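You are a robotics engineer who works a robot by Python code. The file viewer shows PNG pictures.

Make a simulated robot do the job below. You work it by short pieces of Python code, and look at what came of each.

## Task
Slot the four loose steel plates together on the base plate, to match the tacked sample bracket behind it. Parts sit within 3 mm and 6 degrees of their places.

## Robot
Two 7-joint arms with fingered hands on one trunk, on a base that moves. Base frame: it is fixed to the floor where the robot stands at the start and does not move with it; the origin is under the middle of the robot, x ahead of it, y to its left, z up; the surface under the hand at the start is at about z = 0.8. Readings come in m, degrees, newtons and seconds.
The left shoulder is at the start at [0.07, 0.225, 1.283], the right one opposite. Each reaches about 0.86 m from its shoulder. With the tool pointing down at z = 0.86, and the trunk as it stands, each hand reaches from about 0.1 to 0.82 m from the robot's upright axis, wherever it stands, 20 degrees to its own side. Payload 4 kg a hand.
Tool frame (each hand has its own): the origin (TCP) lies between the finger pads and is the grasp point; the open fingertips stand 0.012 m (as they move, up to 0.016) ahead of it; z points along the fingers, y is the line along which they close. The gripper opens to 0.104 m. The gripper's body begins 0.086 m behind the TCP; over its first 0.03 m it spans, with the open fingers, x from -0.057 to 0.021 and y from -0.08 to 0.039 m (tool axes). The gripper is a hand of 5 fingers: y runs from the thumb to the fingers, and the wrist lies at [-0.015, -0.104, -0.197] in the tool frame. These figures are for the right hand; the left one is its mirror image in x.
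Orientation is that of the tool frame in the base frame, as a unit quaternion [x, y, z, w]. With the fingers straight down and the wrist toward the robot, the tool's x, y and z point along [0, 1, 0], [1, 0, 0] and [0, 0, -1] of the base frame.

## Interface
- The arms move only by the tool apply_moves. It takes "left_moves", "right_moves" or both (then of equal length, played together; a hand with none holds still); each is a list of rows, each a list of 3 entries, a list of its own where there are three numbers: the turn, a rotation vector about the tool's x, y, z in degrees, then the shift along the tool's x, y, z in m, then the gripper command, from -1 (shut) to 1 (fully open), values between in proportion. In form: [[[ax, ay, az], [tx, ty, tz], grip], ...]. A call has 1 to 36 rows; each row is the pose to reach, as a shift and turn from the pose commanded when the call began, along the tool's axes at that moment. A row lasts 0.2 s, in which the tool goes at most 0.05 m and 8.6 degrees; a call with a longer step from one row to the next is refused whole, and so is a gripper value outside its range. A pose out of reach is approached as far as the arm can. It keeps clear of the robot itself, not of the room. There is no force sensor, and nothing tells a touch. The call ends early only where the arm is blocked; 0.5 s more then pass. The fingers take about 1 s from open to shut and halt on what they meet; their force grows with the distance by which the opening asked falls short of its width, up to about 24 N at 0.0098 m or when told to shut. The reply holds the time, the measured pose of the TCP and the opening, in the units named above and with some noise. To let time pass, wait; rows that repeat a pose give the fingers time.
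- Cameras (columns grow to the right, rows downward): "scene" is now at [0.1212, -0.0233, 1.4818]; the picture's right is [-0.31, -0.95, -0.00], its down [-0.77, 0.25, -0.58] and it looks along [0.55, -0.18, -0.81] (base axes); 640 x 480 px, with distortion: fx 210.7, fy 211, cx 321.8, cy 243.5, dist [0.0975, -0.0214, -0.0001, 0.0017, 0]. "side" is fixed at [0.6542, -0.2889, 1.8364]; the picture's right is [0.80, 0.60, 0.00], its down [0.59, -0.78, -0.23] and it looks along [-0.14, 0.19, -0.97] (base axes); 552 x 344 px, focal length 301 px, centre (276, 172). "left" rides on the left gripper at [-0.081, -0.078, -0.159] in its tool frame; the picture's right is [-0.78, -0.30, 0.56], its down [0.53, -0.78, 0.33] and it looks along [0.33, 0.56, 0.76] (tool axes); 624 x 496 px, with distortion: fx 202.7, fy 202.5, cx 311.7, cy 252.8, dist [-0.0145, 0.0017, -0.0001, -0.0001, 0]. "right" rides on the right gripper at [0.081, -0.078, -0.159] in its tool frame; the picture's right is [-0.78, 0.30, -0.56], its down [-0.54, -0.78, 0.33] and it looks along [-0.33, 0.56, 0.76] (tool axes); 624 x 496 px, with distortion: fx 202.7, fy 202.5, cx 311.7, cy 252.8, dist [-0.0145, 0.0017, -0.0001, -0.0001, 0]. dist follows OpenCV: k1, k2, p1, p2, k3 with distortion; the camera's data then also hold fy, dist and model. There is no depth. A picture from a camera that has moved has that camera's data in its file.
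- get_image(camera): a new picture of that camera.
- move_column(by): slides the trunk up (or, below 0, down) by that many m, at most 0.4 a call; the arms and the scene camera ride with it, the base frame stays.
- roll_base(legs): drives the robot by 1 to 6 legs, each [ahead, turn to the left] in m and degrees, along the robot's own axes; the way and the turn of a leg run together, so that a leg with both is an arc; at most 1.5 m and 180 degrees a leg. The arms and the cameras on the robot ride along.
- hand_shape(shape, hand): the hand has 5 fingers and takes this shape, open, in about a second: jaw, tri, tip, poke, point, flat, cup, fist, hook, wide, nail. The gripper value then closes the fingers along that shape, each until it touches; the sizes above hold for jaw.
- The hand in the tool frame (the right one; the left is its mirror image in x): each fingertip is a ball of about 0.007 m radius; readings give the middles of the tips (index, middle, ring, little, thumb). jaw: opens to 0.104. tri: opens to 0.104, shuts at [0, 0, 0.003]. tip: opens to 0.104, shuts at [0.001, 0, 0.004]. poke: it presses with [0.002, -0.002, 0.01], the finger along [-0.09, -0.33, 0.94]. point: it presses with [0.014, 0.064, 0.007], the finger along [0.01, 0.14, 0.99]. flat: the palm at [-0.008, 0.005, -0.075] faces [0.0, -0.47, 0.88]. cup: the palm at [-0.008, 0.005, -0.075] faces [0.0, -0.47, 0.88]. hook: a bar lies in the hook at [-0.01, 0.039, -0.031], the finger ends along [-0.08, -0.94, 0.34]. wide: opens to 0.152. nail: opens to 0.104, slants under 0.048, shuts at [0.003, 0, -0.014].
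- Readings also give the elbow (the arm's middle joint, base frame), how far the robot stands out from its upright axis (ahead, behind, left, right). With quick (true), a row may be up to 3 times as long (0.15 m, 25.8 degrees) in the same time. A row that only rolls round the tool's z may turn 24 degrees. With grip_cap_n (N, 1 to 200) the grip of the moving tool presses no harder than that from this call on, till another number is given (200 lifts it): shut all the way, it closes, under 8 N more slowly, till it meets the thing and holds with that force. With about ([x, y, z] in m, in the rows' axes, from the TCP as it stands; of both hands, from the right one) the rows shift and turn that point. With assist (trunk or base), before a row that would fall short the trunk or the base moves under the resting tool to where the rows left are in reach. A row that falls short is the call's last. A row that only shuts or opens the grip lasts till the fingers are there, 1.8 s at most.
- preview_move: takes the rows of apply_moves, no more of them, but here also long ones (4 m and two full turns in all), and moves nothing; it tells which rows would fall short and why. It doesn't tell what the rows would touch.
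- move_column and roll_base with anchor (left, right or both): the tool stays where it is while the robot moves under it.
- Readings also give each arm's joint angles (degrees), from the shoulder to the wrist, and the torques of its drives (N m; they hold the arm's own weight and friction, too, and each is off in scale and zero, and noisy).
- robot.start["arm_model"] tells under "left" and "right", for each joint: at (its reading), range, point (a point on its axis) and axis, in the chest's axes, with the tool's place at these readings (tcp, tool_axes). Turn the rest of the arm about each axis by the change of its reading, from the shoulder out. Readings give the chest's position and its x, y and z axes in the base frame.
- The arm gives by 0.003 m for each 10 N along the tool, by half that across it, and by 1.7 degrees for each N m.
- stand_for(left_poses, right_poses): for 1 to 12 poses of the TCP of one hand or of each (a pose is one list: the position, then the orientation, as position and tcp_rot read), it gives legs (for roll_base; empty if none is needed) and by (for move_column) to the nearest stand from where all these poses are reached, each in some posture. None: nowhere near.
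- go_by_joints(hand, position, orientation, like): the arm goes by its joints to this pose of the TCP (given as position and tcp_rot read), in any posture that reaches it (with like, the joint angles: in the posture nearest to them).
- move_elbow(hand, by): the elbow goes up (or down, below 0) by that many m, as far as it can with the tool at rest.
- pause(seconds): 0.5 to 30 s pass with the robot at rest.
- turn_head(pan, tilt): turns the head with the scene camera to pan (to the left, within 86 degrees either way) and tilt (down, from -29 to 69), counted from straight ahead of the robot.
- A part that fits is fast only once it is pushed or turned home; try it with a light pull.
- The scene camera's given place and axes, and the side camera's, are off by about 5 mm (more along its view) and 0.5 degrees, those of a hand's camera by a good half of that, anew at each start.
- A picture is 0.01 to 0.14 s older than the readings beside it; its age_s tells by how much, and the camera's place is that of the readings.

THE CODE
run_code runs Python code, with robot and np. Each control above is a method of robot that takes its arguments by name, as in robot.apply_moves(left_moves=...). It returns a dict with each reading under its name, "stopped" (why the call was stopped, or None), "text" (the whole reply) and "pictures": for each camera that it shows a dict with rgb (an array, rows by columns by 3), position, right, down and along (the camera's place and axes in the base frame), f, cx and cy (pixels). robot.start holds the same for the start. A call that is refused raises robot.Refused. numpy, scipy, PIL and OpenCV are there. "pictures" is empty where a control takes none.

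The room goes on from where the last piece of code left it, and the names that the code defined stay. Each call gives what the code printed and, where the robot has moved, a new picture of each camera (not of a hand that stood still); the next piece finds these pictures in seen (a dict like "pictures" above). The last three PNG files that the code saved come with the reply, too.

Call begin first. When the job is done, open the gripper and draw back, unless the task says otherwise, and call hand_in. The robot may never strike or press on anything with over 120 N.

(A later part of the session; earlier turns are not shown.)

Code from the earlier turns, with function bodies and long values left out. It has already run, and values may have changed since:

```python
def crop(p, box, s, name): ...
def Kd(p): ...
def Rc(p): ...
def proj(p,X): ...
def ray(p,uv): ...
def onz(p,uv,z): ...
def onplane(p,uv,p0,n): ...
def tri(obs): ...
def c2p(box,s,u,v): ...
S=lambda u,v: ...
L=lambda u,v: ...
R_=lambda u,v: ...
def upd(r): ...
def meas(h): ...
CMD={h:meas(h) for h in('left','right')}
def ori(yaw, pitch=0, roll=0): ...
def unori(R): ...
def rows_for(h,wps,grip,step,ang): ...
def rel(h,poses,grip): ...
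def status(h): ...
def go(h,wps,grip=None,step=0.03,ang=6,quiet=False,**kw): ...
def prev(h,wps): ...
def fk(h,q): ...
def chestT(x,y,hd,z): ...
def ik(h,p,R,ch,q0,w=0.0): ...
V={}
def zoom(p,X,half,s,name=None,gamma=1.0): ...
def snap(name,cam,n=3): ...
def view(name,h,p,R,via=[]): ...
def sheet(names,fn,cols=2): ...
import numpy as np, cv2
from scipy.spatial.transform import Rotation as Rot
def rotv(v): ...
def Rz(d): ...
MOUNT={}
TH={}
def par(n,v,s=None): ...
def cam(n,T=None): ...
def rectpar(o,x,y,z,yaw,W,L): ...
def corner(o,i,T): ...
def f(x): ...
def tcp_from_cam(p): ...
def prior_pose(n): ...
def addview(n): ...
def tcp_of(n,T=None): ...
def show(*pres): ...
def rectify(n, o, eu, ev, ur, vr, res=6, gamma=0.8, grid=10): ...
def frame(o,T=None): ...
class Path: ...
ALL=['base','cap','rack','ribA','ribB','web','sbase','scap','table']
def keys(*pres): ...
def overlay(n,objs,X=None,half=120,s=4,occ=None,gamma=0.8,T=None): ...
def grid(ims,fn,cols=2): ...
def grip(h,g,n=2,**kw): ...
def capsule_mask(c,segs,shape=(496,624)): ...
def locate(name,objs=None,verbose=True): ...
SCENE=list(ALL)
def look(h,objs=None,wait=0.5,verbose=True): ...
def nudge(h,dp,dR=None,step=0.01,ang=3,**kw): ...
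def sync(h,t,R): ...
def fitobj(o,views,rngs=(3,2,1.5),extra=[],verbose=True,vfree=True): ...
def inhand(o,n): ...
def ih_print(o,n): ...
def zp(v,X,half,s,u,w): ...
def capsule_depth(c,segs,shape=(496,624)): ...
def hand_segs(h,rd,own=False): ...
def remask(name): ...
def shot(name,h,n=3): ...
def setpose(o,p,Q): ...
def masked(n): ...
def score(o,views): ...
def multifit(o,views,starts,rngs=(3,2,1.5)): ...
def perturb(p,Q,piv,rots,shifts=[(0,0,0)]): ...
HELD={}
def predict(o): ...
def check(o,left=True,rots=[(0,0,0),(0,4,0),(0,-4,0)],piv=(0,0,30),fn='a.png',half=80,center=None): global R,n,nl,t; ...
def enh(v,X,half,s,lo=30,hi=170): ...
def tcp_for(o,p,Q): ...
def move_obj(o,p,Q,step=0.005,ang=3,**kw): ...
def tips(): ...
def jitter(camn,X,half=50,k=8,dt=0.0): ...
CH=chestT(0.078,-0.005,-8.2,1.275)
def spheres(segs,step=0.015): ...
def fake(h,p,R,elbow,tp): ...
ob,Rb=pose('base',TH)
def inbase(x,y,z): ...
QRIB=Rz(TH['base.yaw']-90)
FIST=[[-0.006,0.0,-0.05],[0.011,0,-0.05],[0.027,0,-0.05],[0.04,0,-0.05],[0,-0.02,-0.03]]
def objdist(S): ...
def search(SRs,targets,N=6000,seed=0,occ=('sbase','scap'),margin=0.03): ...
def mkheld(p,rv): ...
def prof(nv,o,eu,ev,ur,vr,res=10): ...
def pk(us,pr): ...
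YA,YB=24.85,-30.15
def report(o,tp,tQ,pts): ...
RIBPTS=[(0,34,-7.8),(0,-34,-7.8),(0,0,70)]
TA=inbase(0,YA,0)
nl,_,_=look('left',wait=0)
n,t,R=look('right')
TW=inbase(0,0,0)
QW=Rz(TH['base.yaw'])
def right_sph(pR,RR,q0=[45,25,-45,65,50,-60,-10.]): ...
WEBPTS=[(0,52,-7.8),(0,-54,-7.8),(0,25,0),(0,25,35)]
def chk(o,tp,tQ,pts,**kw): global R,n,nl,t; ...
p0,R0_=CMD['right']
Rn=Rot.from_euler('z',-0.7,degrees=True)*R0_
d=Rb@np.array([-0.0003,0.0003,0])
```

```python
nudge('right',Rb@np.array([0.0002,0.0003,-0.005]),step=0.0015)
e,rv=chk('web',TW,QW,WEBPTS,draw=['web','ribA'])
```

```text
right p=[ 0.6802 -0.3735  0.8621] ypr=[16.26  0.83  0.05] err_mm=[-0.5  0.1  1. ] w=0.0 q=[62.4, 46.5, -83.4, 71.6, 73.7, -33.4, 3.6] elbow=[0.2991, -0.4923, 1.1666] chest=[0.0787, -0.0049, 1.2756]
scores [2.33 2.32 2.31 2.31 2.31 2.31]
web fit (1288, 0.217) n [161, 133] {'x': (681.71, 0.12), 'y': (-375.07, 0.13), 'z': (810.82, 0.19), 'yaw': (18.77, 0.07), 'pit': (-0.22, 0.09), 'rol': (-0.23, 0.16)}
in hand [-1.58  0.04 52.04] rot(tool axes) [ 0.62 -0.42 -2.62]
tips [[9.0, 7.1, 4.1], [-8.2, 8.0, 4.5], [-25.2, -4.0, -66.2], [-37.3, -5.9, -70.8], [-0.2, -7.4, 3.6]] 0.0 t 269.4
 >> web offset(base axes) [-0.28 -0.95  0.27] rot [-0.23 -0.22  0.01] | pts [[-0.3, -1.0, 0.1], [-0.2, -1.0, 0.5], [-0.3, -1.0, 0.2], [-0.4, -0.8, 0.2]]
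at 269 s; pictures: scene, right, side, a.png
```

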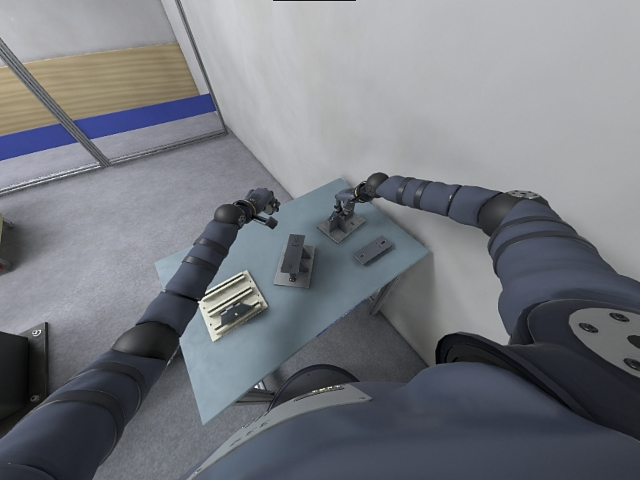

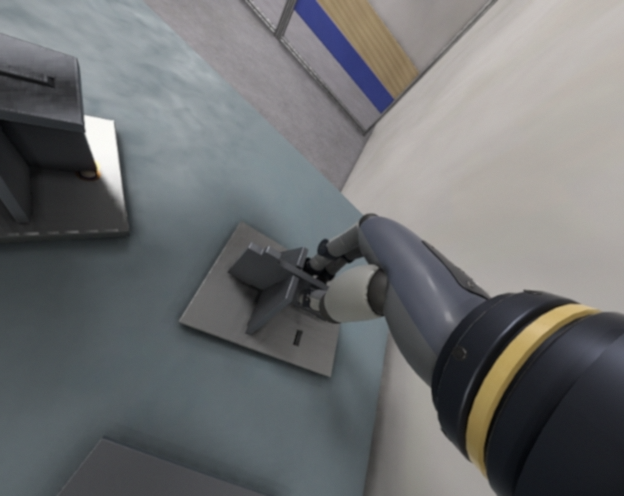

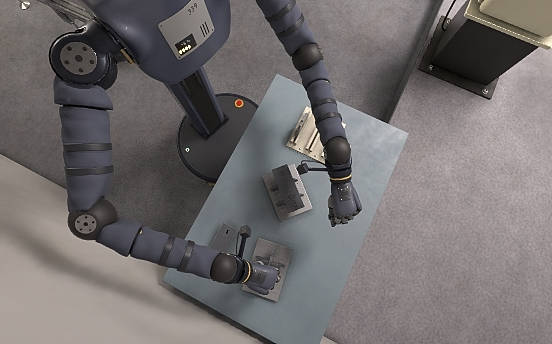

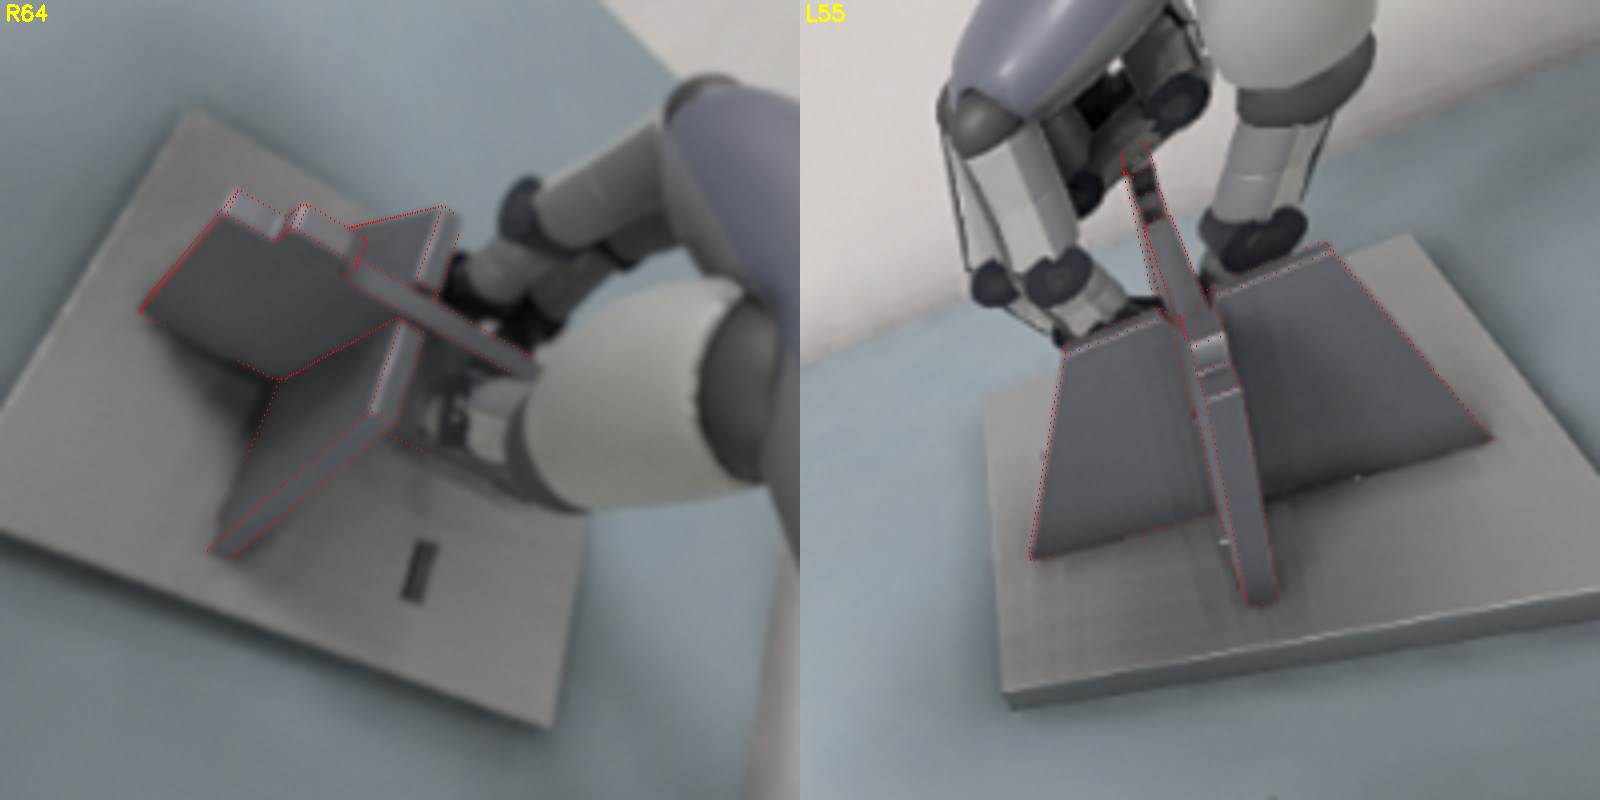

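```python
grip('right',-0.8,2); grip('right',-0.55,2)
nudge('right',Rb@np.array([0,-0.002,0.06]),step=0.01)
VS=[]
n,t,R=look('right'); nl,_,_=look('left',wait=0); VS+=[n,nl]
go('right',[((0.70,-0.45,0.935),ori(5,15))]); n,t,R=look('right'); VS.append(n)
go('right',[((0.66,-0.45,0.935),ori(-35,0))]); n,t,R=look('right'); VS.append(n)
go('right',[((0.66,-0.42,0.935),ori(-71,0))]); n,t,R=look('right'); VS.append(n)
fitobj('web',VS); report('web',TW,QW,WEBPTS)
grid([overlay(v,['web','ribA'],TW/1000+[0,0,0.04],100,3,SCENE) for v in VS],'a.png',3)
```

```text
grip -0.8 w 0.0108 [[9.0, 12.1, 3.6], [-8.9, 12.7, 3.9], [-26.0, -7.3, -55.8], [-37.4, -8.1, -62.0], [0.1, -12.8, 2.9]] None
grip -0.55 w 0.0234 [[8.6, 19.1, 4.3], [-9.5, 18.7, 3.9], [-26.0, -7.3, -55.8], [-37.4, -8.1, -62.0], [-0.2, -20.0, 2.8]] None
right p=[ 0.6801 -0.3737  0.9191] ypr=[16.26  0.83  0.05] err_mm=[-1.2  1.8 -2. ] w=0.0234 q=[68.1, 49.9, -83.6, 77.7, 74.4, -39.3, 6.4] elbow=[0.2934, -0.5046, 1.1902] chest=[0.0777, -0.0054, 1.2735]
R65 fit (324, 0.146) tcp [ 681.1 -374.2  919.6] [16.15  0.79  0.24] vs prior [ 0.05 -0.32  0.1 ] [ 0.08  0.02 -0.05] vs cmd [-0.2  1.3 -1.5]
L56 fit (434, 0.277) tcp [ 762.  -128.3  921. ] [-42.02  25.19  -0.12] vs prior [ 0.86 -0.43 -0.73] [-0.08  0.07 -0.01] vs cmd [-3.  -3.3  1. ]
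right p=[ 0.6993 -0.4483  0.9345] ypr=[ 5.25 15.21 -0.13] err_mm=[-0.7  1.7 -0.5] w=0.0234 q=[61.7, 56.8, -78.5, 77.9, 61.1, -23.6, 20.0] elbow=[0.2532, -0.5253, 1.182] chest=[0.0778, -0.0058, 1.2735]
R66 fit (301, 0.269) tcp [ 698.6 -447.9  935.2] [ 5.25 15.28  0.01] vs prior [-1.28 -0.08 -0.01] [ 0.14 -0.    0.03] vs cmd [-1.4  2.1  0.2]
right p=[ 0.6589 -0.4472  0.9349] ypr=[-34.82   0.46   0.15] err_mm=[-1.1  2.8 -0.1] w=0.0234 q=[60.9, 51.5, -71.6, 85.8, 38.2, -66.8, 68.5] elbow=[0.2767, -0.506, 1.1706] chest=[0.0782, -0.0053, 1.2734]
R67 fit (488, 0.171) tcp [ 659.5 -447.9  935.4] [-34.86   0.23   0.08] vs prior [-0.09 -0.17  0.08] [ 0.07  0.04 -0.03] vs cmd [-0.5  2.1  0.4]
right p=[ 0.6597 -0.417   0.9345] ypr=[-70.78   0.32   0.53] err_mm=[-0.3  3.  -0.5] w=0.0234 q=[61.9, 38.2, -69.7, 79.0, 31.5, -94.0, 99.8] elbow=[0.3307, -0.4575, 1.1511] chest=[0.0783, -0.0053, 1.2723]
R68 fit (419, 0.252) tcp [ 659.2 -418.   935.5] [-70.7    0.21   0.44] vs prior [-0.48  0.1   0.97] [ 0.11  0.06 -0.01] vs cmd [-0.8  2.   0.5]
web fit (3442, 0.192) n [119, 129, 222, 209, 197] {'x': (681.65, 0.07), 'y': (-374.34, 0.08), 'z': (810.31, 0.14), 'yaw': (18.78, 0.04), 'pit': (-0.09, 0.07), 'rol': (0.09, 0.09)}
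 >> web offset(base axes) [-0.1  -0.24 -0.23] rot [ 0.09 -0.09  0.02] | pts [[-0.1, -0.2, -0.1], [-0.1, -0.2, -0.3], [-0.1, -0.2, -0.2], [-0.2, -0.3, -0.2]]
at 281 s; pictures: scene, right, side, a.png
```

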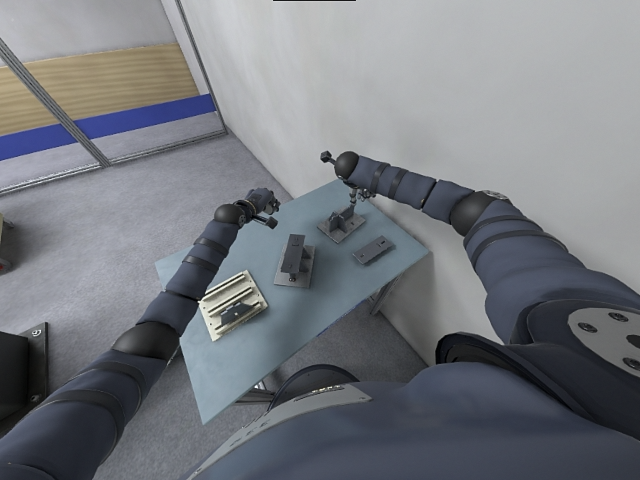

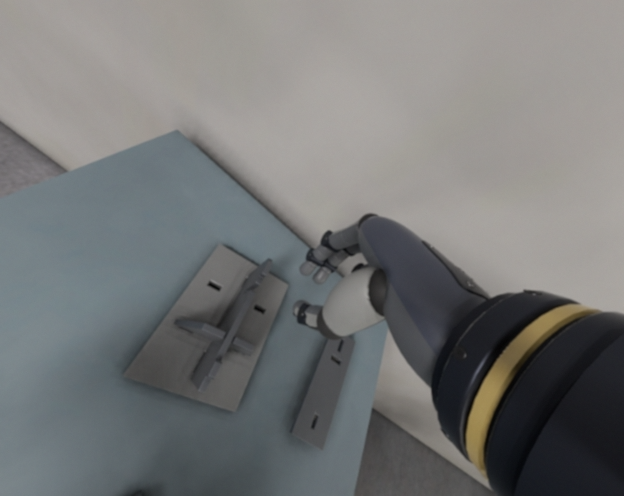

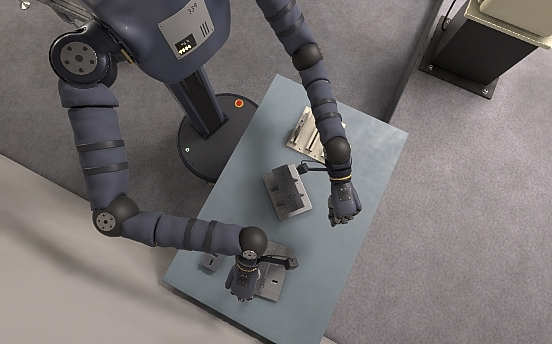

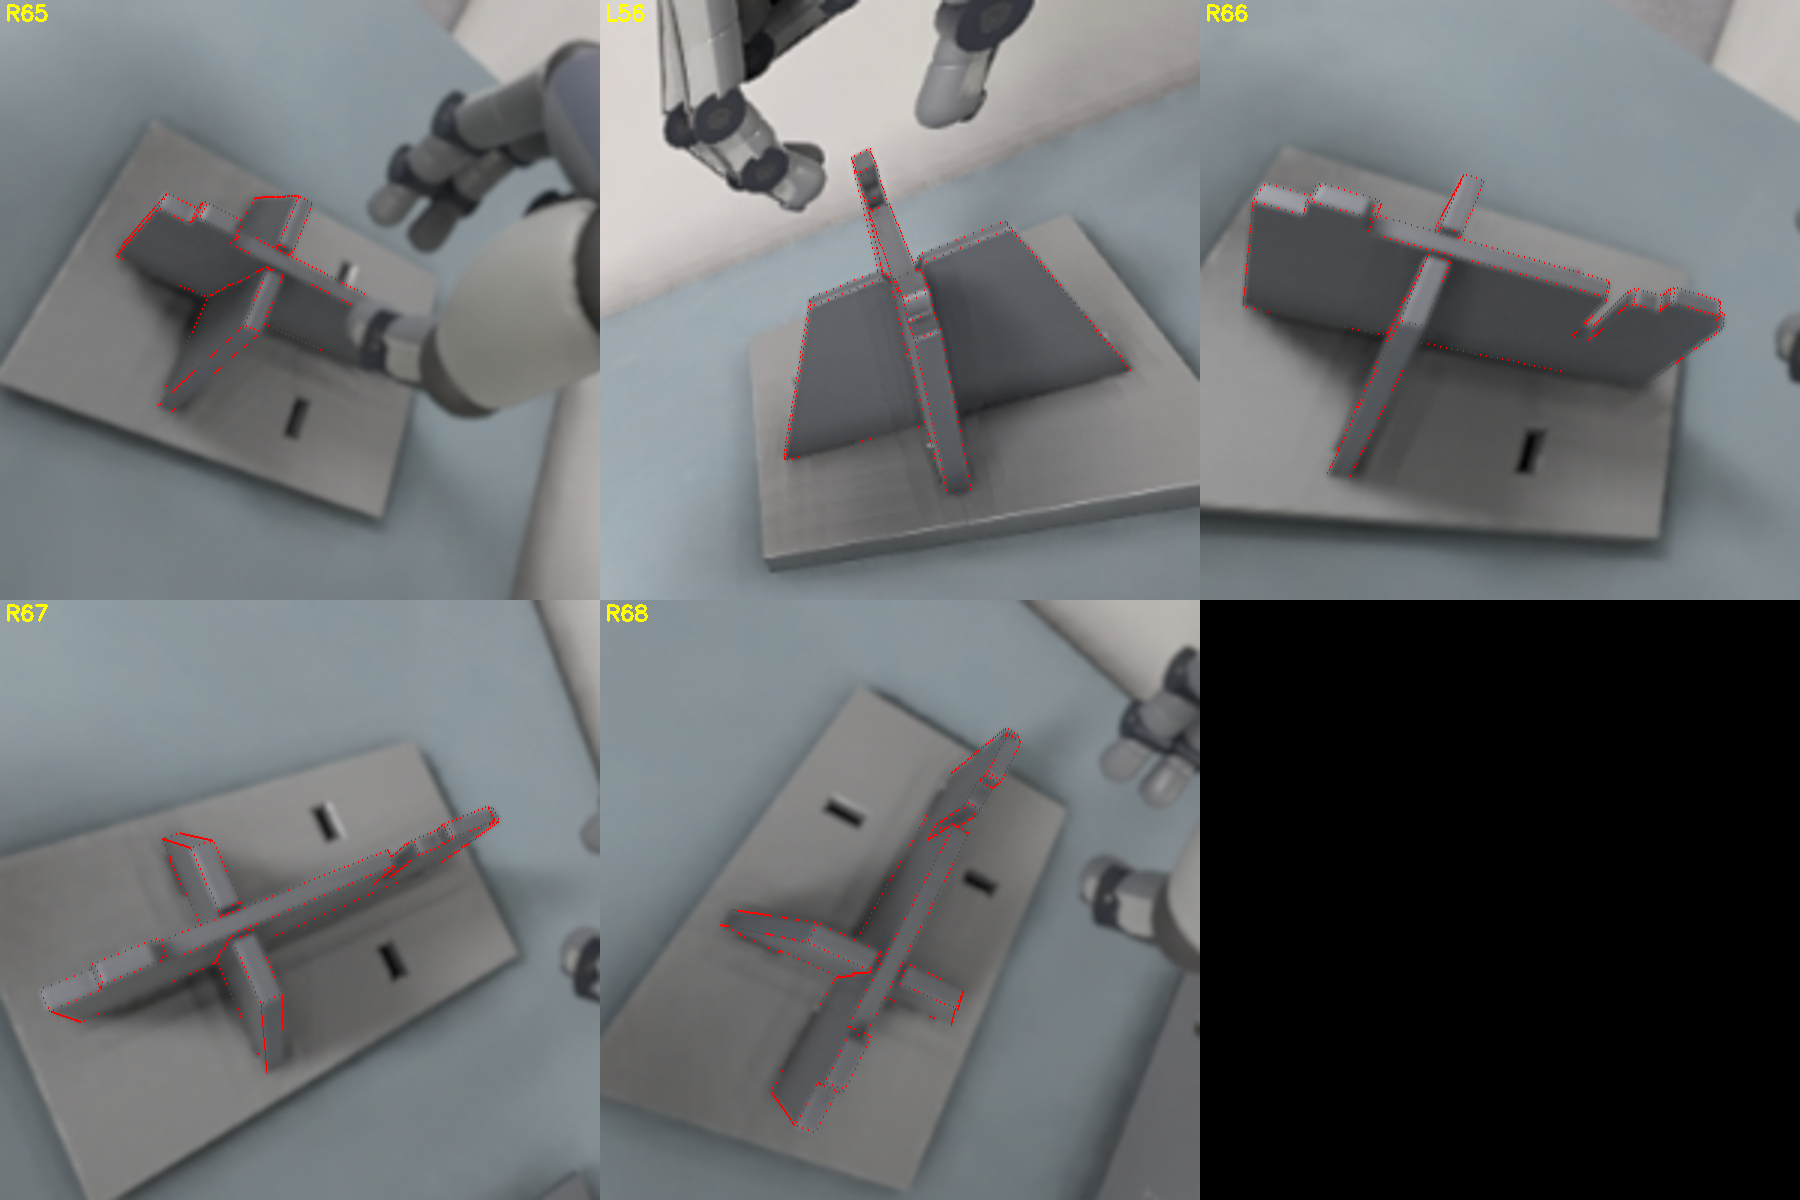

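```python
TB=inbase(0,YB,0)
def held_for(lean,y=-22,z=43):
    Rt=ori(0,0,lean).as_matrix(); return Rt.T@(-np.array([0,y,z])),Rt.T
SRs=[]
for lean in(10,20,30,40):
    HELD['tmp']=held_for(lean)
    for dz in(0,50,95):
        pR,RR=tcp_for('tmp',TB+[0,0,dz],QRIB); S_,q,e=right_sph(pR,RR,[60,38,-70,79,30,-94,100.]); print(lean,dz,pR,unori(RR),np.round(q),round(e,1),'wrist',pR+RR.apply([-0.015,-0.104,-0.197]))
        if lean in(20,40): SRs.append(S_)
ss=open('/dev/null'); 
import inspect
def search2(SRs,targets,occ,N=40000,seed=0,margin=0.03,minvis=1.0):
    rng=np.random.default_rng(seed); res=[]; sh=CH[0]+CH[1].apply([0.07,0.225,0]); SRa=np.vstack(SRs)
    c0,Q0=pose('sbase',TH); prs=[(c0,Q0,rect(0,0,70,152),[],0,82)]+[p for o in occ for p in prisms(o,TH)]
    for i in range(N):
        p=rng.uniform([0.55,-0.3,0.84],[0.92,0.0,1.05]); ypr=rng.uniform([-80,-10,-55],[30,60,40]); R=ori(*ypr)
        wr=p+R.apply([0.015,-0.104,-0.197])
        if np.linalg.norm(wr-sh)>0.605: continue
        Rm=R.as_matrix(); C=Rm@MOUNT['left'][1]; c=dict(V['L3']); c.update(position=p+Rm@MOUNT['left'][0],right=C[:,0],down=C[:,1],along=C[:,2])
        D=targets-c['position']
        if ((D@c['along'])<0.5*np.linalg.norm(D,axis=1)).any(): continue
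        uv=proj(c,targets)
        if not((uv[:,0]>345).all() and (uv[:,0]<600).all() and (uv[:,1]>20).all() and (uv[:,1]<475).all()): continue
        vis=~occluded(targets*1000,c['position']*1000,prs)
        Dn=D/np.linalg.norm(D,axis=1)[:,None]; rel_=SRs[0][:,:3]-c['position']; al=rel_@Dn.T; perp=np.sqrt(np.maximum((rel_**2).sum(1)[:,None]-al**2,0))
        vis&=~((perp<SRs[0][:,3:]*0.8)&(al>0)&(al<np.linalg.norm(D,axis=1))).any(0)
        if vis.mean()<minvis: continue
        SL=spheres(hand_segs('left',fake('left',p,R,wr+(sh-wr)*0.45+[0,0.03,-0.05],FIST)),0.025)
        dR=(np.linalg.norm(SL[:,None,:3]-SRa[None,:,:3],axis=2)-SL[:,None,3]-SRa[None,:,3]).min(); dO=objdist(SL)
        if dR<margin or dO<0.025: continue
        m=targets.mean(0); J=(proj(c,m+np.eye(3)*0.001)-proj(c,m)); sv=np.linalg.svd(J)[1]
        res.append((np.sqrt(sv[0]*sv[1])*vis.mean(),p,ypr,dR,dO,c['position'],vis.mean()))
    res.sort(key=lambda r:-r[0])
    for r_ in res[:10]:
        q,e,pts=ik('left',r_[1],ori(*r_[2]),CH,np.array([40,5,-45,70,25,-35,0.]))
        print(round(r_[0],2),r_[1],np.round(r_[2]),round(r_[3],3),round(r_[4],3),'cam local',np.round(Rb.T@(r_[5]*1000-ob)),round(r_[6],2),np.round(q),round(e,1))
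    return res
tg=np.array([inbase(x,YB+3.5,z) for x,z in[(50,8),(42,2),(26,2),(15,10),(38,45),(26,78),(8,86),(26,160),(50,90)]])/1000
res=search2(SRs,tg,['ribA','web'],minvis=0.7)
```

```text
10 0 [ 0.6705 -0.4097  0.8535] [-71.24  -0.    10.  ] [ 46.  33. -57.  74.  16. -81. 103.] 0.0 wrist [ 0.5907 -0.327   1.0449]
10 50 [ 0.6705 -0.4097  0.9035] [-71.24  -0.    10.  ] [ 57.  39. -70.  80.  27. -84. 108.] 0.0 wrist [ 0.5907 -0.327   1.0949]
10 95 [ 0.6705 -0.4097  0.9485] [-71.24  -0.    10.  ] [ 63.  42. -72.  84.  32. -88. 108.] 0.0 wrist [ 0.5907 -0.327   1.1399]
20 0 [ 0.6705 -0.4097  0.8535] [-71.24  -0.    20.  ] [ 37.  35. -48.  80.   9. -74. 106.] 0.0 wrist [ 0.5599 -0.3374  1.0335]
20 50 [ 0.6705 -0.4097  0.9035] [-71.24  -0.    20.  ] [ 45.  41. -55.  86.  17. -79. 110.] 0.0 wrist [ 0.5599 -0.3374  1.0835]
20 95 [ 0.6705 -0.4097  0.9485] [-71.24  -0.    20.  ] [ 51.  44. -59.  91.  22. -83. 110.] 0.0 wrist [ 0.5599 -0.3374  1.1285]
30 0 [ 0.6705 -0.4097  0.8535] [-71.24  -0.    30.  ] [ 30.  36. -42.  84.   3. -66. 113.] 0.0 wrist [ 0.5315 -0.3471  1.0166]
30 50 [ 0.6705 -0.4097  0.9035] [-71.24  -0.    30.  ] [ 36.  42. -48.  91.  10. -71. 115.] 0.0 wrist [ 0.5315 -0.3471  1.0666]
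30 95 [ 0.6705 -0.4097  0.9485] [-71.24  -0.    30.  ] [ 44.  47. -54.  95.  17. -76. 117.] 0.0 wrist [ 0.5315 -0.3471  1.1116]
40 0 [ 0.6705 -0.4097  0.8535] [-71.24  -0.    40.  ] [ 23.  36. -37.  86.  -4. -56. 119.] 0.0 wrist [ 0.5063 -0.3557  0.9948]
40 50 [ 0.6705 -0.4097  0.9035] [-71.24  -0.    40.  ] [ 30.  44. -45.  93.   3. -62. 124.] 0.0 wrist [ 0.5063 -0.3557  1.0448]
40 95 [ 0.6705 -0.4097  0.9485] [-71.24  -0.    40.  ] [ 33.  46. -43.  99.   8. -68. 121.] 0.0 wrist [ 0.5063 -0.3557  1.0898]
1.32 [ 0.7852 -0.2505  0.9825] [  4.  41. -34.] 0.032 0.086 cam local [-27. 147. 255.] 0.89 [ 44. -12. -48.  50. -54. -30. 106.] 0.0
1.21 [ 0.7721 -0.2325  0.9363] [ 29.  20. -53.] 0.054 0.048 cam local [ -8. 160. 251.] 0.89 [ 37. -17. -38.  48. -59. -37. 126.] 0.0
1.17 [ 0.8116 -0.2182  0.9804] [-41.  27.   9.] 0.073 0.134 cam local [ 15. 170. 264.] 0.89 [ 59.  -5. -57.  47.  13. -32.  25.] 0.0
1.17 [ 0.7778 -0.2212  0.9709] [ 24.  19. -39.] 0.045 0.104 cam local [  7. 142. 300.] 0.89 [ 46. -11. -49.  56. -29. -52. 104.] 0.0
1.17 [ 0.8018 -0.2432  1.0109] [  1.  28. -36.] 0.061 0.137 cam local [ 20. 157. 320.] 1.0 [ 52.  -6. -51.  53. -12. -32.  82.] 0.0
1.16 [ 0.757  -0.2277  0.9447] [ 29.   7. -38.] 0.034 0.08 cam local [ 16. 129. 299.] 1.0 [ 49. -13. -53.  53. -17. -61. 109.] 0.0
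1.16 [ 0.7434 -0.1862  0.9283] [ -5.   4. -12.] 0.057 0.077 cam local [ 18. 153. 285.] 1.0 [ 49.  -9. -43.  57.   5. -63.  51.] 0.0
1.15 [ 0.7534 -0.1871  0.9335] [-19.   6.  -3.] 0.057 0.085 cam local [ 10. 155. 278.] 1.0 [ 54.  -8. -48.  53.  12. -59.  37.] 0.0
1.14 [ 0.7754 -0.2813  1.0222] [-10.  48. -32.] 0.032 0.107 cam local [-36. 158. 274.] 0.89 [ 50.  -7. -57.  52. -54. -21. 112.] 0.0
1.13 [ 0.7668 -0.2372  0.9883] [ 12.  35. -38.] 0.031 0.104 cam local [-34. 155. 279.] 0.89 [ 39. -12. -43.  60. -46. -38.  96.] 0.0
at 281 s; pictures: none, as the robot has not moved
```

```python
STATIC=[o for o in ALL if o!='ribB']
RACKOBS2=((0.55,0.30,0.96),ori(-10,30))
go('left',[((0.74,-0.04,0.99),ori(-40,25)),((0.68,0.2,1.0),ori(-25,25)),RACKOBS2])
oB,RB=pose('ribB',TH); yaw=10.05; ex=Rz(yaw)[:,1]; ey=Rz(yaw)[:,0]; gp=oB/1000-ex*0.022; RG=ori(yaw,0,10)
go('right',[((0.64,-0.33,0.96),ori(-55,0,0)),((0.56,-0.1,0.97),ori(-10,0,5)),((gp[0],gp[1],0.95),RG)])
go('right',[((gp[0],gp[1],0.91),RG)],step=0.015)
n,t,R=look('right'); nl,_,_=look('left',wait=0); fitobj('ribB',[n,nl])
sync('right',t,R); go('right',[((gp[0],gp[1],0.905),RG),((gp[0],gp[1],0.857),RG)],step=0.01)
n,t,R=look('right'); print('tcp in rib frame',(t*1000-oB)@RB)
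```

```text
left p=[0.5512 0.3025 0.9594] ypr=[-10.2   30.02   0.13] err_mm=[ 1.2  2.5 -0.6] w=0.0002 q=[-37.5, 38.7, 21.3, 130.3, 26.9, -30.3, 17.6] elbow=[0.0726, 0.4369, 1.0598] chest=[0.0792, -0.0051, 1.2726]
right p=[0.4855 0.0692 0.9483] ypr=[10.15  0.38  9.74] err_mm=[-2.2  1.3 -1.7] w=0.0234 q=[58.5, 8.6, -87.9, 112.8, 24.0, -85.2, 84.9] elbow=[0.3919, -0.3032, 1.1024] chest=[0.078, -0.0059, 1.2719]
right p=[0.4857 0.0674 0.9095] ypr=[10.32  0.24  9.92] err_mm=[-2.  -0.5 -0.5] w=0.0234 q=[55.4, 9.3, -91.4, 109.5, 19.6, -80.4, 85.8] elbow=[0.3777, -0.3102, 1.0865] chest=[0.0771, -0.006, 1.2738]
R69 fit (463, 0.198) tcp [485.5  68.1 908.8] [10.22  0.24  9.82] vs prior [-0.2   0.5  -0.58] [-0.06 -0.01  0.  ] vs cmd [-2.2  0.2 -1.2]
L57 fit (426, 0.104) tcp [551.2 302.2 959.7] [-10.02  29.89   0.07] vs prior [-0.65 -0.36  0.26] [-0.03  0.06  0.03] vs cmd [ 1.2  2.2 -0.3]
ribB fit (1325, 0.139) n [117, 46] {'x': (483.64, 0.34), 'y': (89.37, 0.38), 'z': (814.93, 0.52), 'yaw': (9.97, 0.34), 'pit': (0.08, 0.24), 'rol': (-0.09, 0.47)}
right p=[0.4883 0.0686 0.8559] ypr=[10.17  0.14  9.85] err_mm=[ 0.6  0.7 -1.1] w=0.0234 q=[51.5, 9.2, -94.8, 102.8, 14.6, -73.5, 86.8] elbow=[0.3669, -0.304, 1.0675] chest=[0.0772, -0.006, 1.274]
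R70 fit (443, 0.135) tcp [488.1  69.3 856.9] [10.23  0.2   9.85] vs prior [-0.25  0.32  0.51] [-0.03  0.06  0.08] vs cmd [ 0.4  1.4 -0.1]
tcp in rib frame [  0.7197 -20.9127  41.863 ]
at 293 s; pictures: scene, right, left, side
```

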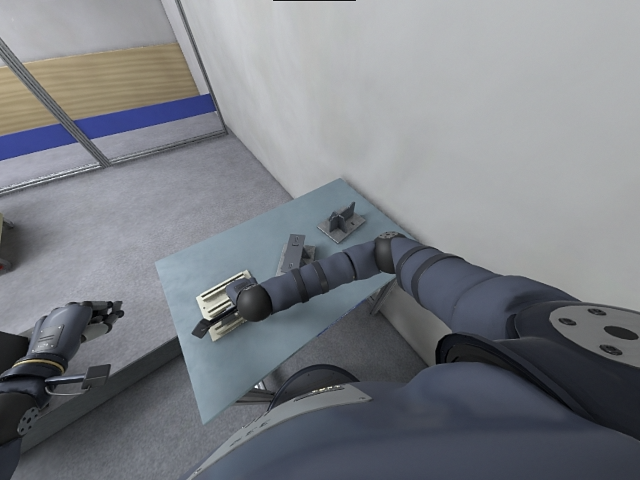

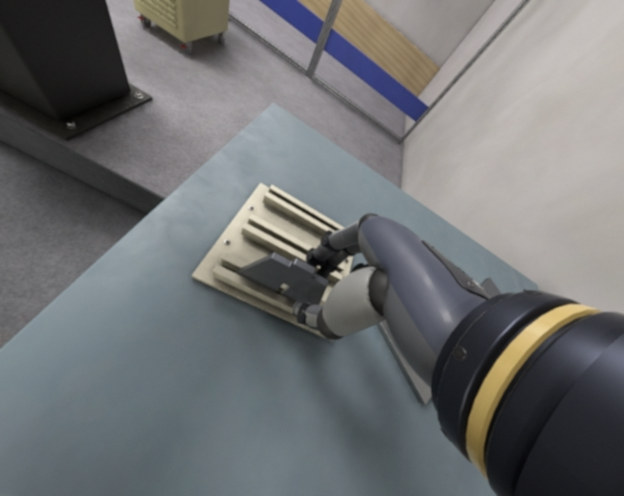

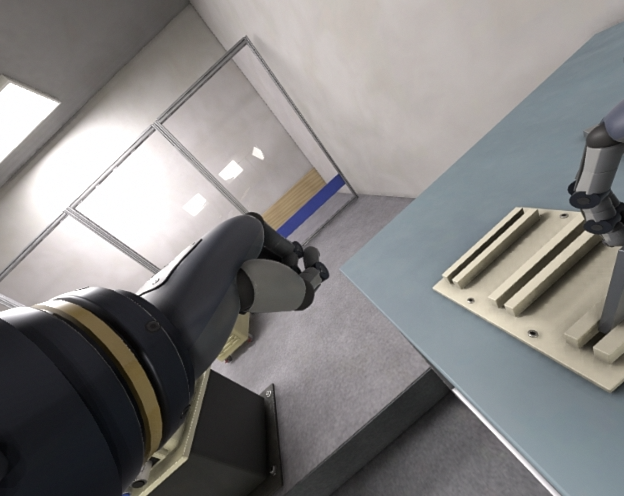

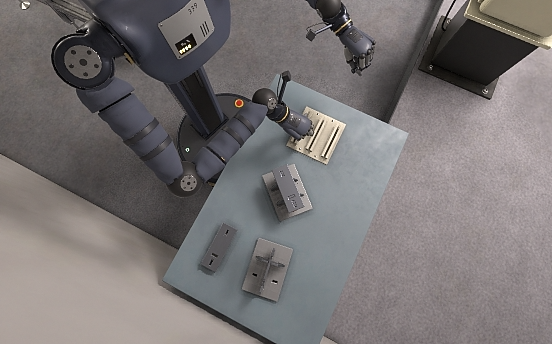

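```python
go('left',[((0.55,0.25,0.95),ori(-35,25))])
nudge('right',-ex*0.0014-ey*0.0005,step=0.002)
n,t,R=look('right'); print('tcp in rib frame',(t*1000-oB)@RB)
grip('right',-0.8,2,grip_cap_n=14); grip('right',-1,4)
HELD['ribB']=inhand('ribB',n); ih_print('ribB',n)
nudge('right',[0,0,0.012],step=0.003); tips()
check('ribB',rots=[(a,0,0) for a in(0,-4,-8)],piv=(0,-22,39),half=70); tips()
```

```text
left p=[0.551  0.25   0.9506] ypr=[-35.14  24.84  -0.01] err_mm=[1.  0.  0.6] w=0.0002 q=[-43.4, 72.4, 12.9, 123.3, 49.0, -10.3, 12.5] elbow=[0.1723, 0.5293, 1.1924] chest=[0.0775, -0.0062, 1.274]
right p=[0.4879 0.0685 0.8572] ypr=[10.17  0.14  9.85] err_mm=[0.4 2.1 0.2] w=0.0234 q=[51.6, 9.4, -94.8, 103.1, 14.7, -73.6, 86.7] elbow=[0.3641, -0.3072, 1.0675] chest=[0.0772, -0.0061, 1.274]
R71 fit (444, 0.15) tcp [488.2  67.8 857.3] [10.23  0.19  9.84] vs prior [0.34 0.57 0.72] [-0.03  0.04  0.08] vs cmd [0.8 1.4 0.3]
tcp in rib frame [  0.6043 -22.3328  42.2786]
grip -0.8 w 0.0086 [[8.6, 12.3, 4.6], [-8.8, 11.0, 3.9], [-26.0, -7.3, -55.8], [-37.4, -8.1, -62.0], [0.3, -12.9, 2.8]] None
grip -1 w 0.0002 [[7.9, 8.1, 3.9], [-8.8, 8.1, 3.7], [-24.3, -6.5, -62.7], [-36.8, -6.6, -67.7], [0.3, -7.6, 2.5]] None
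in hand [14.45 -0.84 45.48] rot(tool axes) [ 0.25 -9.94  0.28]
right p=[0.4894 0.067  0.8692] ypr=[10.33  0.23  9.76] err_mm=[1.9 0.6 0.2] w=0.0002 q=[52.4, 9.5, -93.8, 104.5, 15.9, -75.1, 86.0] elbow=[0.3685, -0.3081, 1.0735] chest=[0.0774, -0.0059, 1.274]
tips [[7.9, 8.1, 3.9], [-8.7, 7.1, 4.0], [-25.8, -5.0, -64.7], [-37.2, -5.1, -71.0], [0.3, -7.6, 2.5]] 0.0002 t 299.7
R72 fit (426, 0.16) tcp [489.7  67.5 869.8] [10.36 -0.24  9.99] vs prior [-0.01  0.04  0.24] [-0.07  0.09 -0.01] vs cmd [2.2 1.1 0.8]
L58 fit (480, 0.093) tcp [550.9 250.8 950.6] [-34.95  24.79  -0.09] vs prior [-0.13  0.03 -0.14] [ 0.02  0.1  -0.04] vs cmd [0.9 0.8 0.6]
scores [1.68 1.34 1.3 ]
ribB fit (1484, 0.135) n [138, 153] {'x': (484.02, 0.15), 'y': (84.54, 0.18), 'z': (822.9, 0.27), 'yaw': (8.59, 0.14), 'pit': (5.22, 0.13), 'rol': (-3.37, 0.23)}
in hand [ 9.33 -2.35 49.17] rot(tool axes) [  4.9  -13.26   2.05]
tips [[7.9, 8.1, 3.9], [-8.7, 7.1, 4.0], [-25.8, -5.0, -64.7], [-37.2, -5.1, -71.0], [0.3, -7.6, 2.5]] 0.0002 t 300.2
at 300 s; pictures: scene, right, left, side, a.png
```

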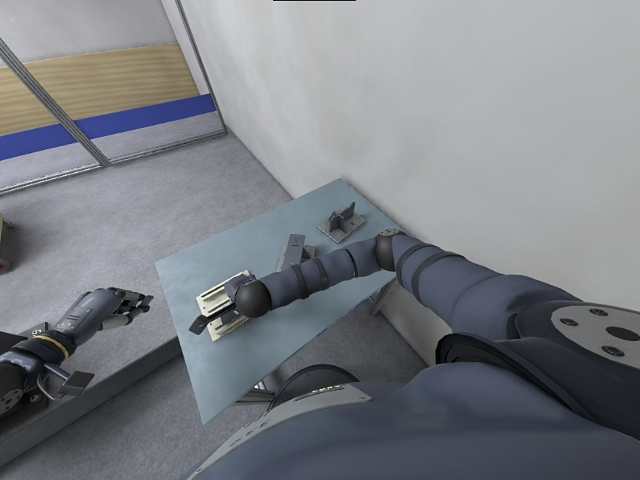

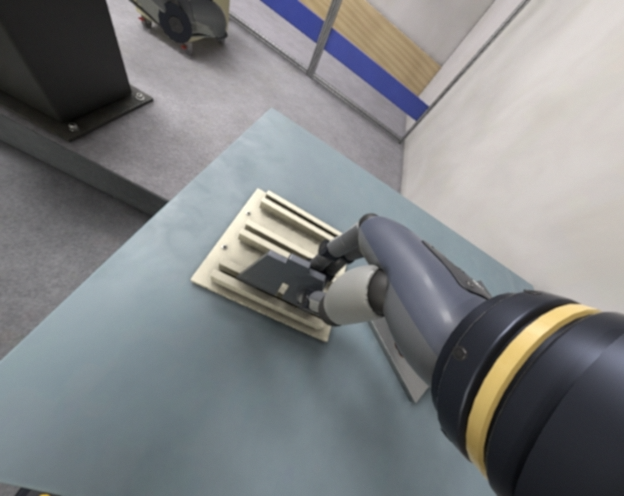

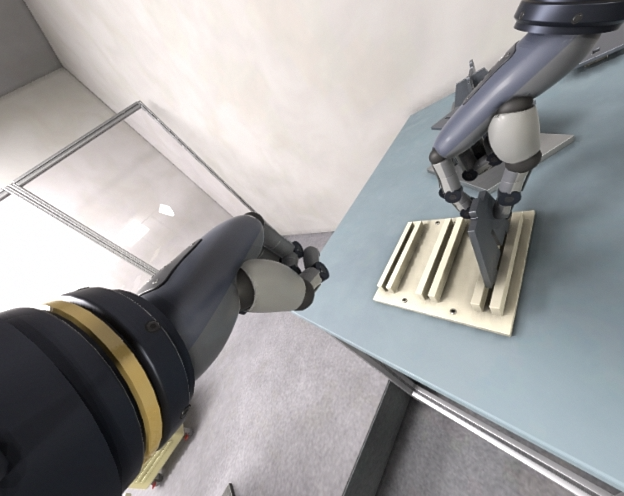

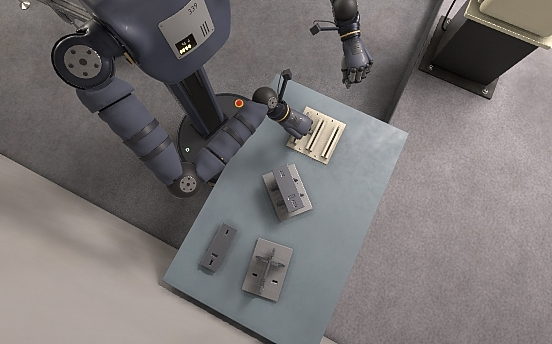

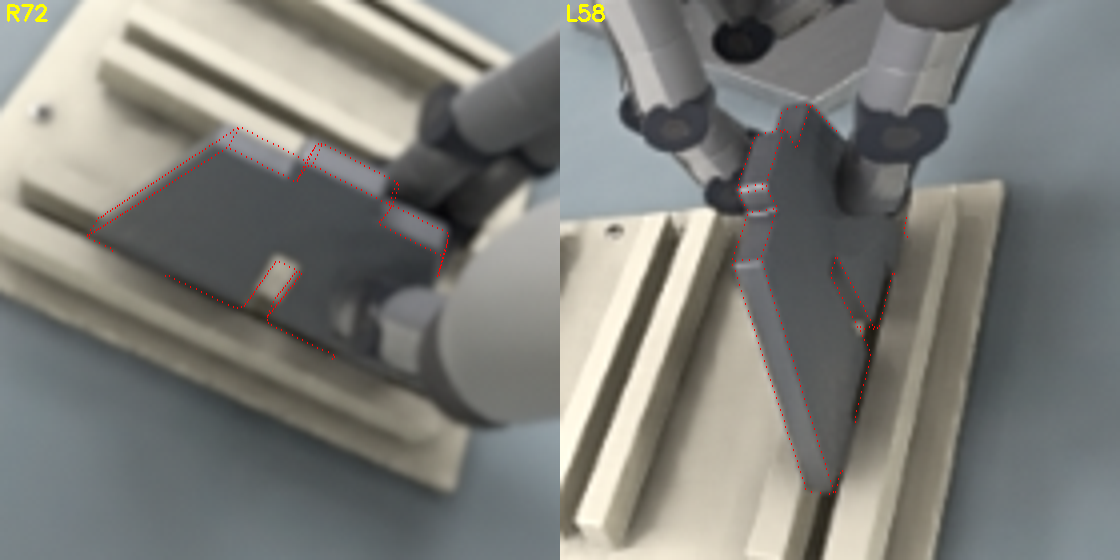

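```python
p0_,Q0_=held_for(10,-22.3,42.3); p=t*1000+R.apply(p0_); Q=R.as_matrix()@Q0_
multifit('ribB',[n,nl],perturb(p,Q,(0,-22,39),[(a,b,c) for a in(-3,-6,-9) for b in(0,3) for c in(0,-1.5)],[(0,0,0),(0,0,-2)])); ih_print('ribB',n); HELD['ribB']=inhand('ribB',n)
def gripin(o): pl,Ql=HELD[o]; print('tips centre in part frame',np.round(Ql.T@(np.array([0,0,3.5])-pl),1))
gripin('ribB')
grid([overlay(v,['ribB'],pose('ribB',TH)[0]/1000+[0,0,0.03],70,5,SCENE) for v in(n,nl)],'a.png')
```

```text
scores [2.75 2.75 2.75 2.75 2.75 2.74]
ribB fit (1494, 0.123) n [146, 146] {'x': (485.09, 0.16), 'y': (83.96, 0.16), 'z': (825.27, 0.26), 'yaw': (8.98, 0.14), 'pit': (3.71, 0.14), 'rol': (-5.98, 0.18)}
in hand [ 9.03 -1.41 46.78] rot(tool axes) [  3.43 -15.91   1.5 ]
tips centre in part frame [ -0.7 -20.5  39.2]
at 300 s; pictures: a.png
```

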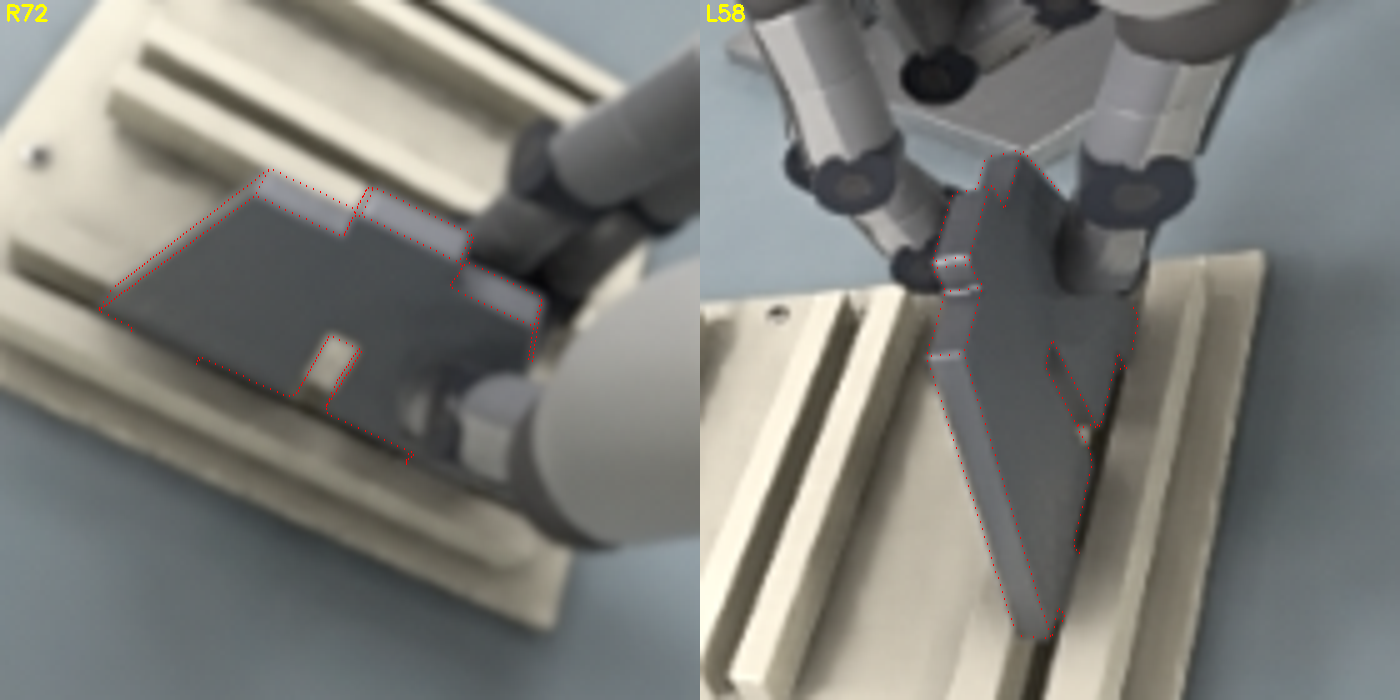

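```python
sync('right',t,R); p0,R0_=CMD['right']
pl,Ql=HELD['ribB']; piv=np.array([0,0,3.5]); D=rotv([0,np.radians(-5),0]); HELD['ribB']=(piv+D@(pl-piv),D@Ql)
pH,RH=tcp_for('ribB',TB+[0,0,95],QRIB)
wp=[(p0+[0,0,0.02],R0_),(np.r_[p0[:2],0.985],ori(10,2,18)),((0.59,-0.16,0.99),ori(-25,2,20)),((pH[0],pH[1],0.985),RH),(pH,RH)]
OBS2=((0.785,-0.175,0.95),ori(-42,25,5))
print(prev('right',wp)[:100]); print(prev('left',[((0.68,0.15,1.0),ori(-35,25)),((0.76,-0.06,0.98),ori(-40,25)),OBS2])[:100])
go('right',wp[:1],step=0.005,quiet=True); go('right',wp[1:],step=0.03); tips()
go('left',[((0.68,0.15,1.0),ori(-35,25)),((0.76,-0.06,0.98),ori(-40,25)),OBS2],step=0.04)
RBPTS=[(0,34,-7.8),(0,-34,-7.8),(0,0,0),(0,0,35)]
def chk(o,tp,tQ,pts,**kw):
    global n,nl,t,R
    n,t,R=look('right',verbose=False); nl,_,_=look('left',wait=0,verbose=False)
    return refit(o,tp,tQ,pts,**kw)
def refit(o,tp,tQ,pts,**kw):
    pl,Ql=HELD[o]; p=t*1000+R.apply(pl); Q=R.as_matrix()@Ql
    multifit(o,[n,nl],perturb(p,Q,Ql.T@(np.array([0,0,3.5])-pl),kw.get('rots',[(0,0,0),(0,0,1.5),(0,0,-1.5)]),kw.get('shifts',[(0,0,0),(0,2,0),(0,-2,0)])))
    ih_print(o,n); HELD[o]=inhand(o,n); gripin(o); tips(); e=report(o,tp,tQ,pts)
    grid([overlay(v,kw.get('draw',[o]),pose(o,TH)[0]/1000+[0,0,kw.get('dz',0.02)],kw.get('half',100),4,SCENE) for v in(n,nl)],'a.png'); return e
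e,rv=chk('ribB',TB,QRIB,RBPTS,rots=[(a,b,c) for a in(3,0,-3,-6) for b in(0,3) for c in(0,-2.5)],shifts=[(0,0,0)],draw=['ribB','web'])
```

```text
every row is in reach
right fingertips at the last pose, as now bent (base frame): [[0.677, -0.414, 
every row is in reach
left fingertips at the last pose, as now bent (base frame): [[0.757, -0.163, 1
right p=[ 0.666  -0.4088  0.9493] ypr=[-70.66   3.69  20.99] err_mm=[-4.5  0.   1.3] w=0.0001 q=[53.7, 46.2, -65.5, 93.8, 20.7, -82.8, 115.3] elbow=[0.2832, -0.4868, 1.139] chest=[0.0773, -0.0064, 1.2737]
tips [[9.8, 7.1, 4.4], [-8.7, 7.1, 4.0], [-25.5, -3.9, -64.9], [-37.2, -5.1, -71.0], [-1.9, -9.1, 2.8]] 0.0001 t 306.6
left p=[ 0.7847 -0.1742  0.9493] ypr=[-42.15  24.77   4.81] err_mm=[-0.3  0.8 -0.7] w=0.0002 q=[47.6, -0.3, -43.8, 60.6, 19.2, -36.6, 8.1] elbow=[0.4259, 0.1564, 1.0626] chest=[0.0775, -0.0057, 1.2728]
scores [3.24 2.71 2.6  2.59 2.25 1.79]
ribB fit (1442, 0.217) n [156, 157] {'x': (681.79, 0.08), 'y': (-404.53, 0.17), 'z': (902.05, 0.13), 'yaw': (-71.55, 0.2), 'pit': (0.43, 0.13), 'rol': (-9.4, 0.09)}
in hand [-1.49 -3.38 48.38] rot(tool axes) [  4.01 -30.3    1.31]
tips centre in part frame [  0.6 -21.4  39.6]
tips [[9.9, 7.7, 3.7], [-8.3, 6.3, 3.2], [-25.5, -3.9, -64.9], [-37.2, -5.1, -71.0], [2.1, -9.7, 2.5]] 0.0001 t 310.7
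 >> ribB offset(base axes) [-9.68  1.28 91.51] rot [ 0.46  9.4  -0.28] | pts [[-11.4, 1.2, 86.1], [-10.5, 1.5, 97.2], [-9.7, 1.3, 91.5], [-4.0, 1.0, 91.0]]
at 311 s; pictures: scene, right, left, side, a.png
```

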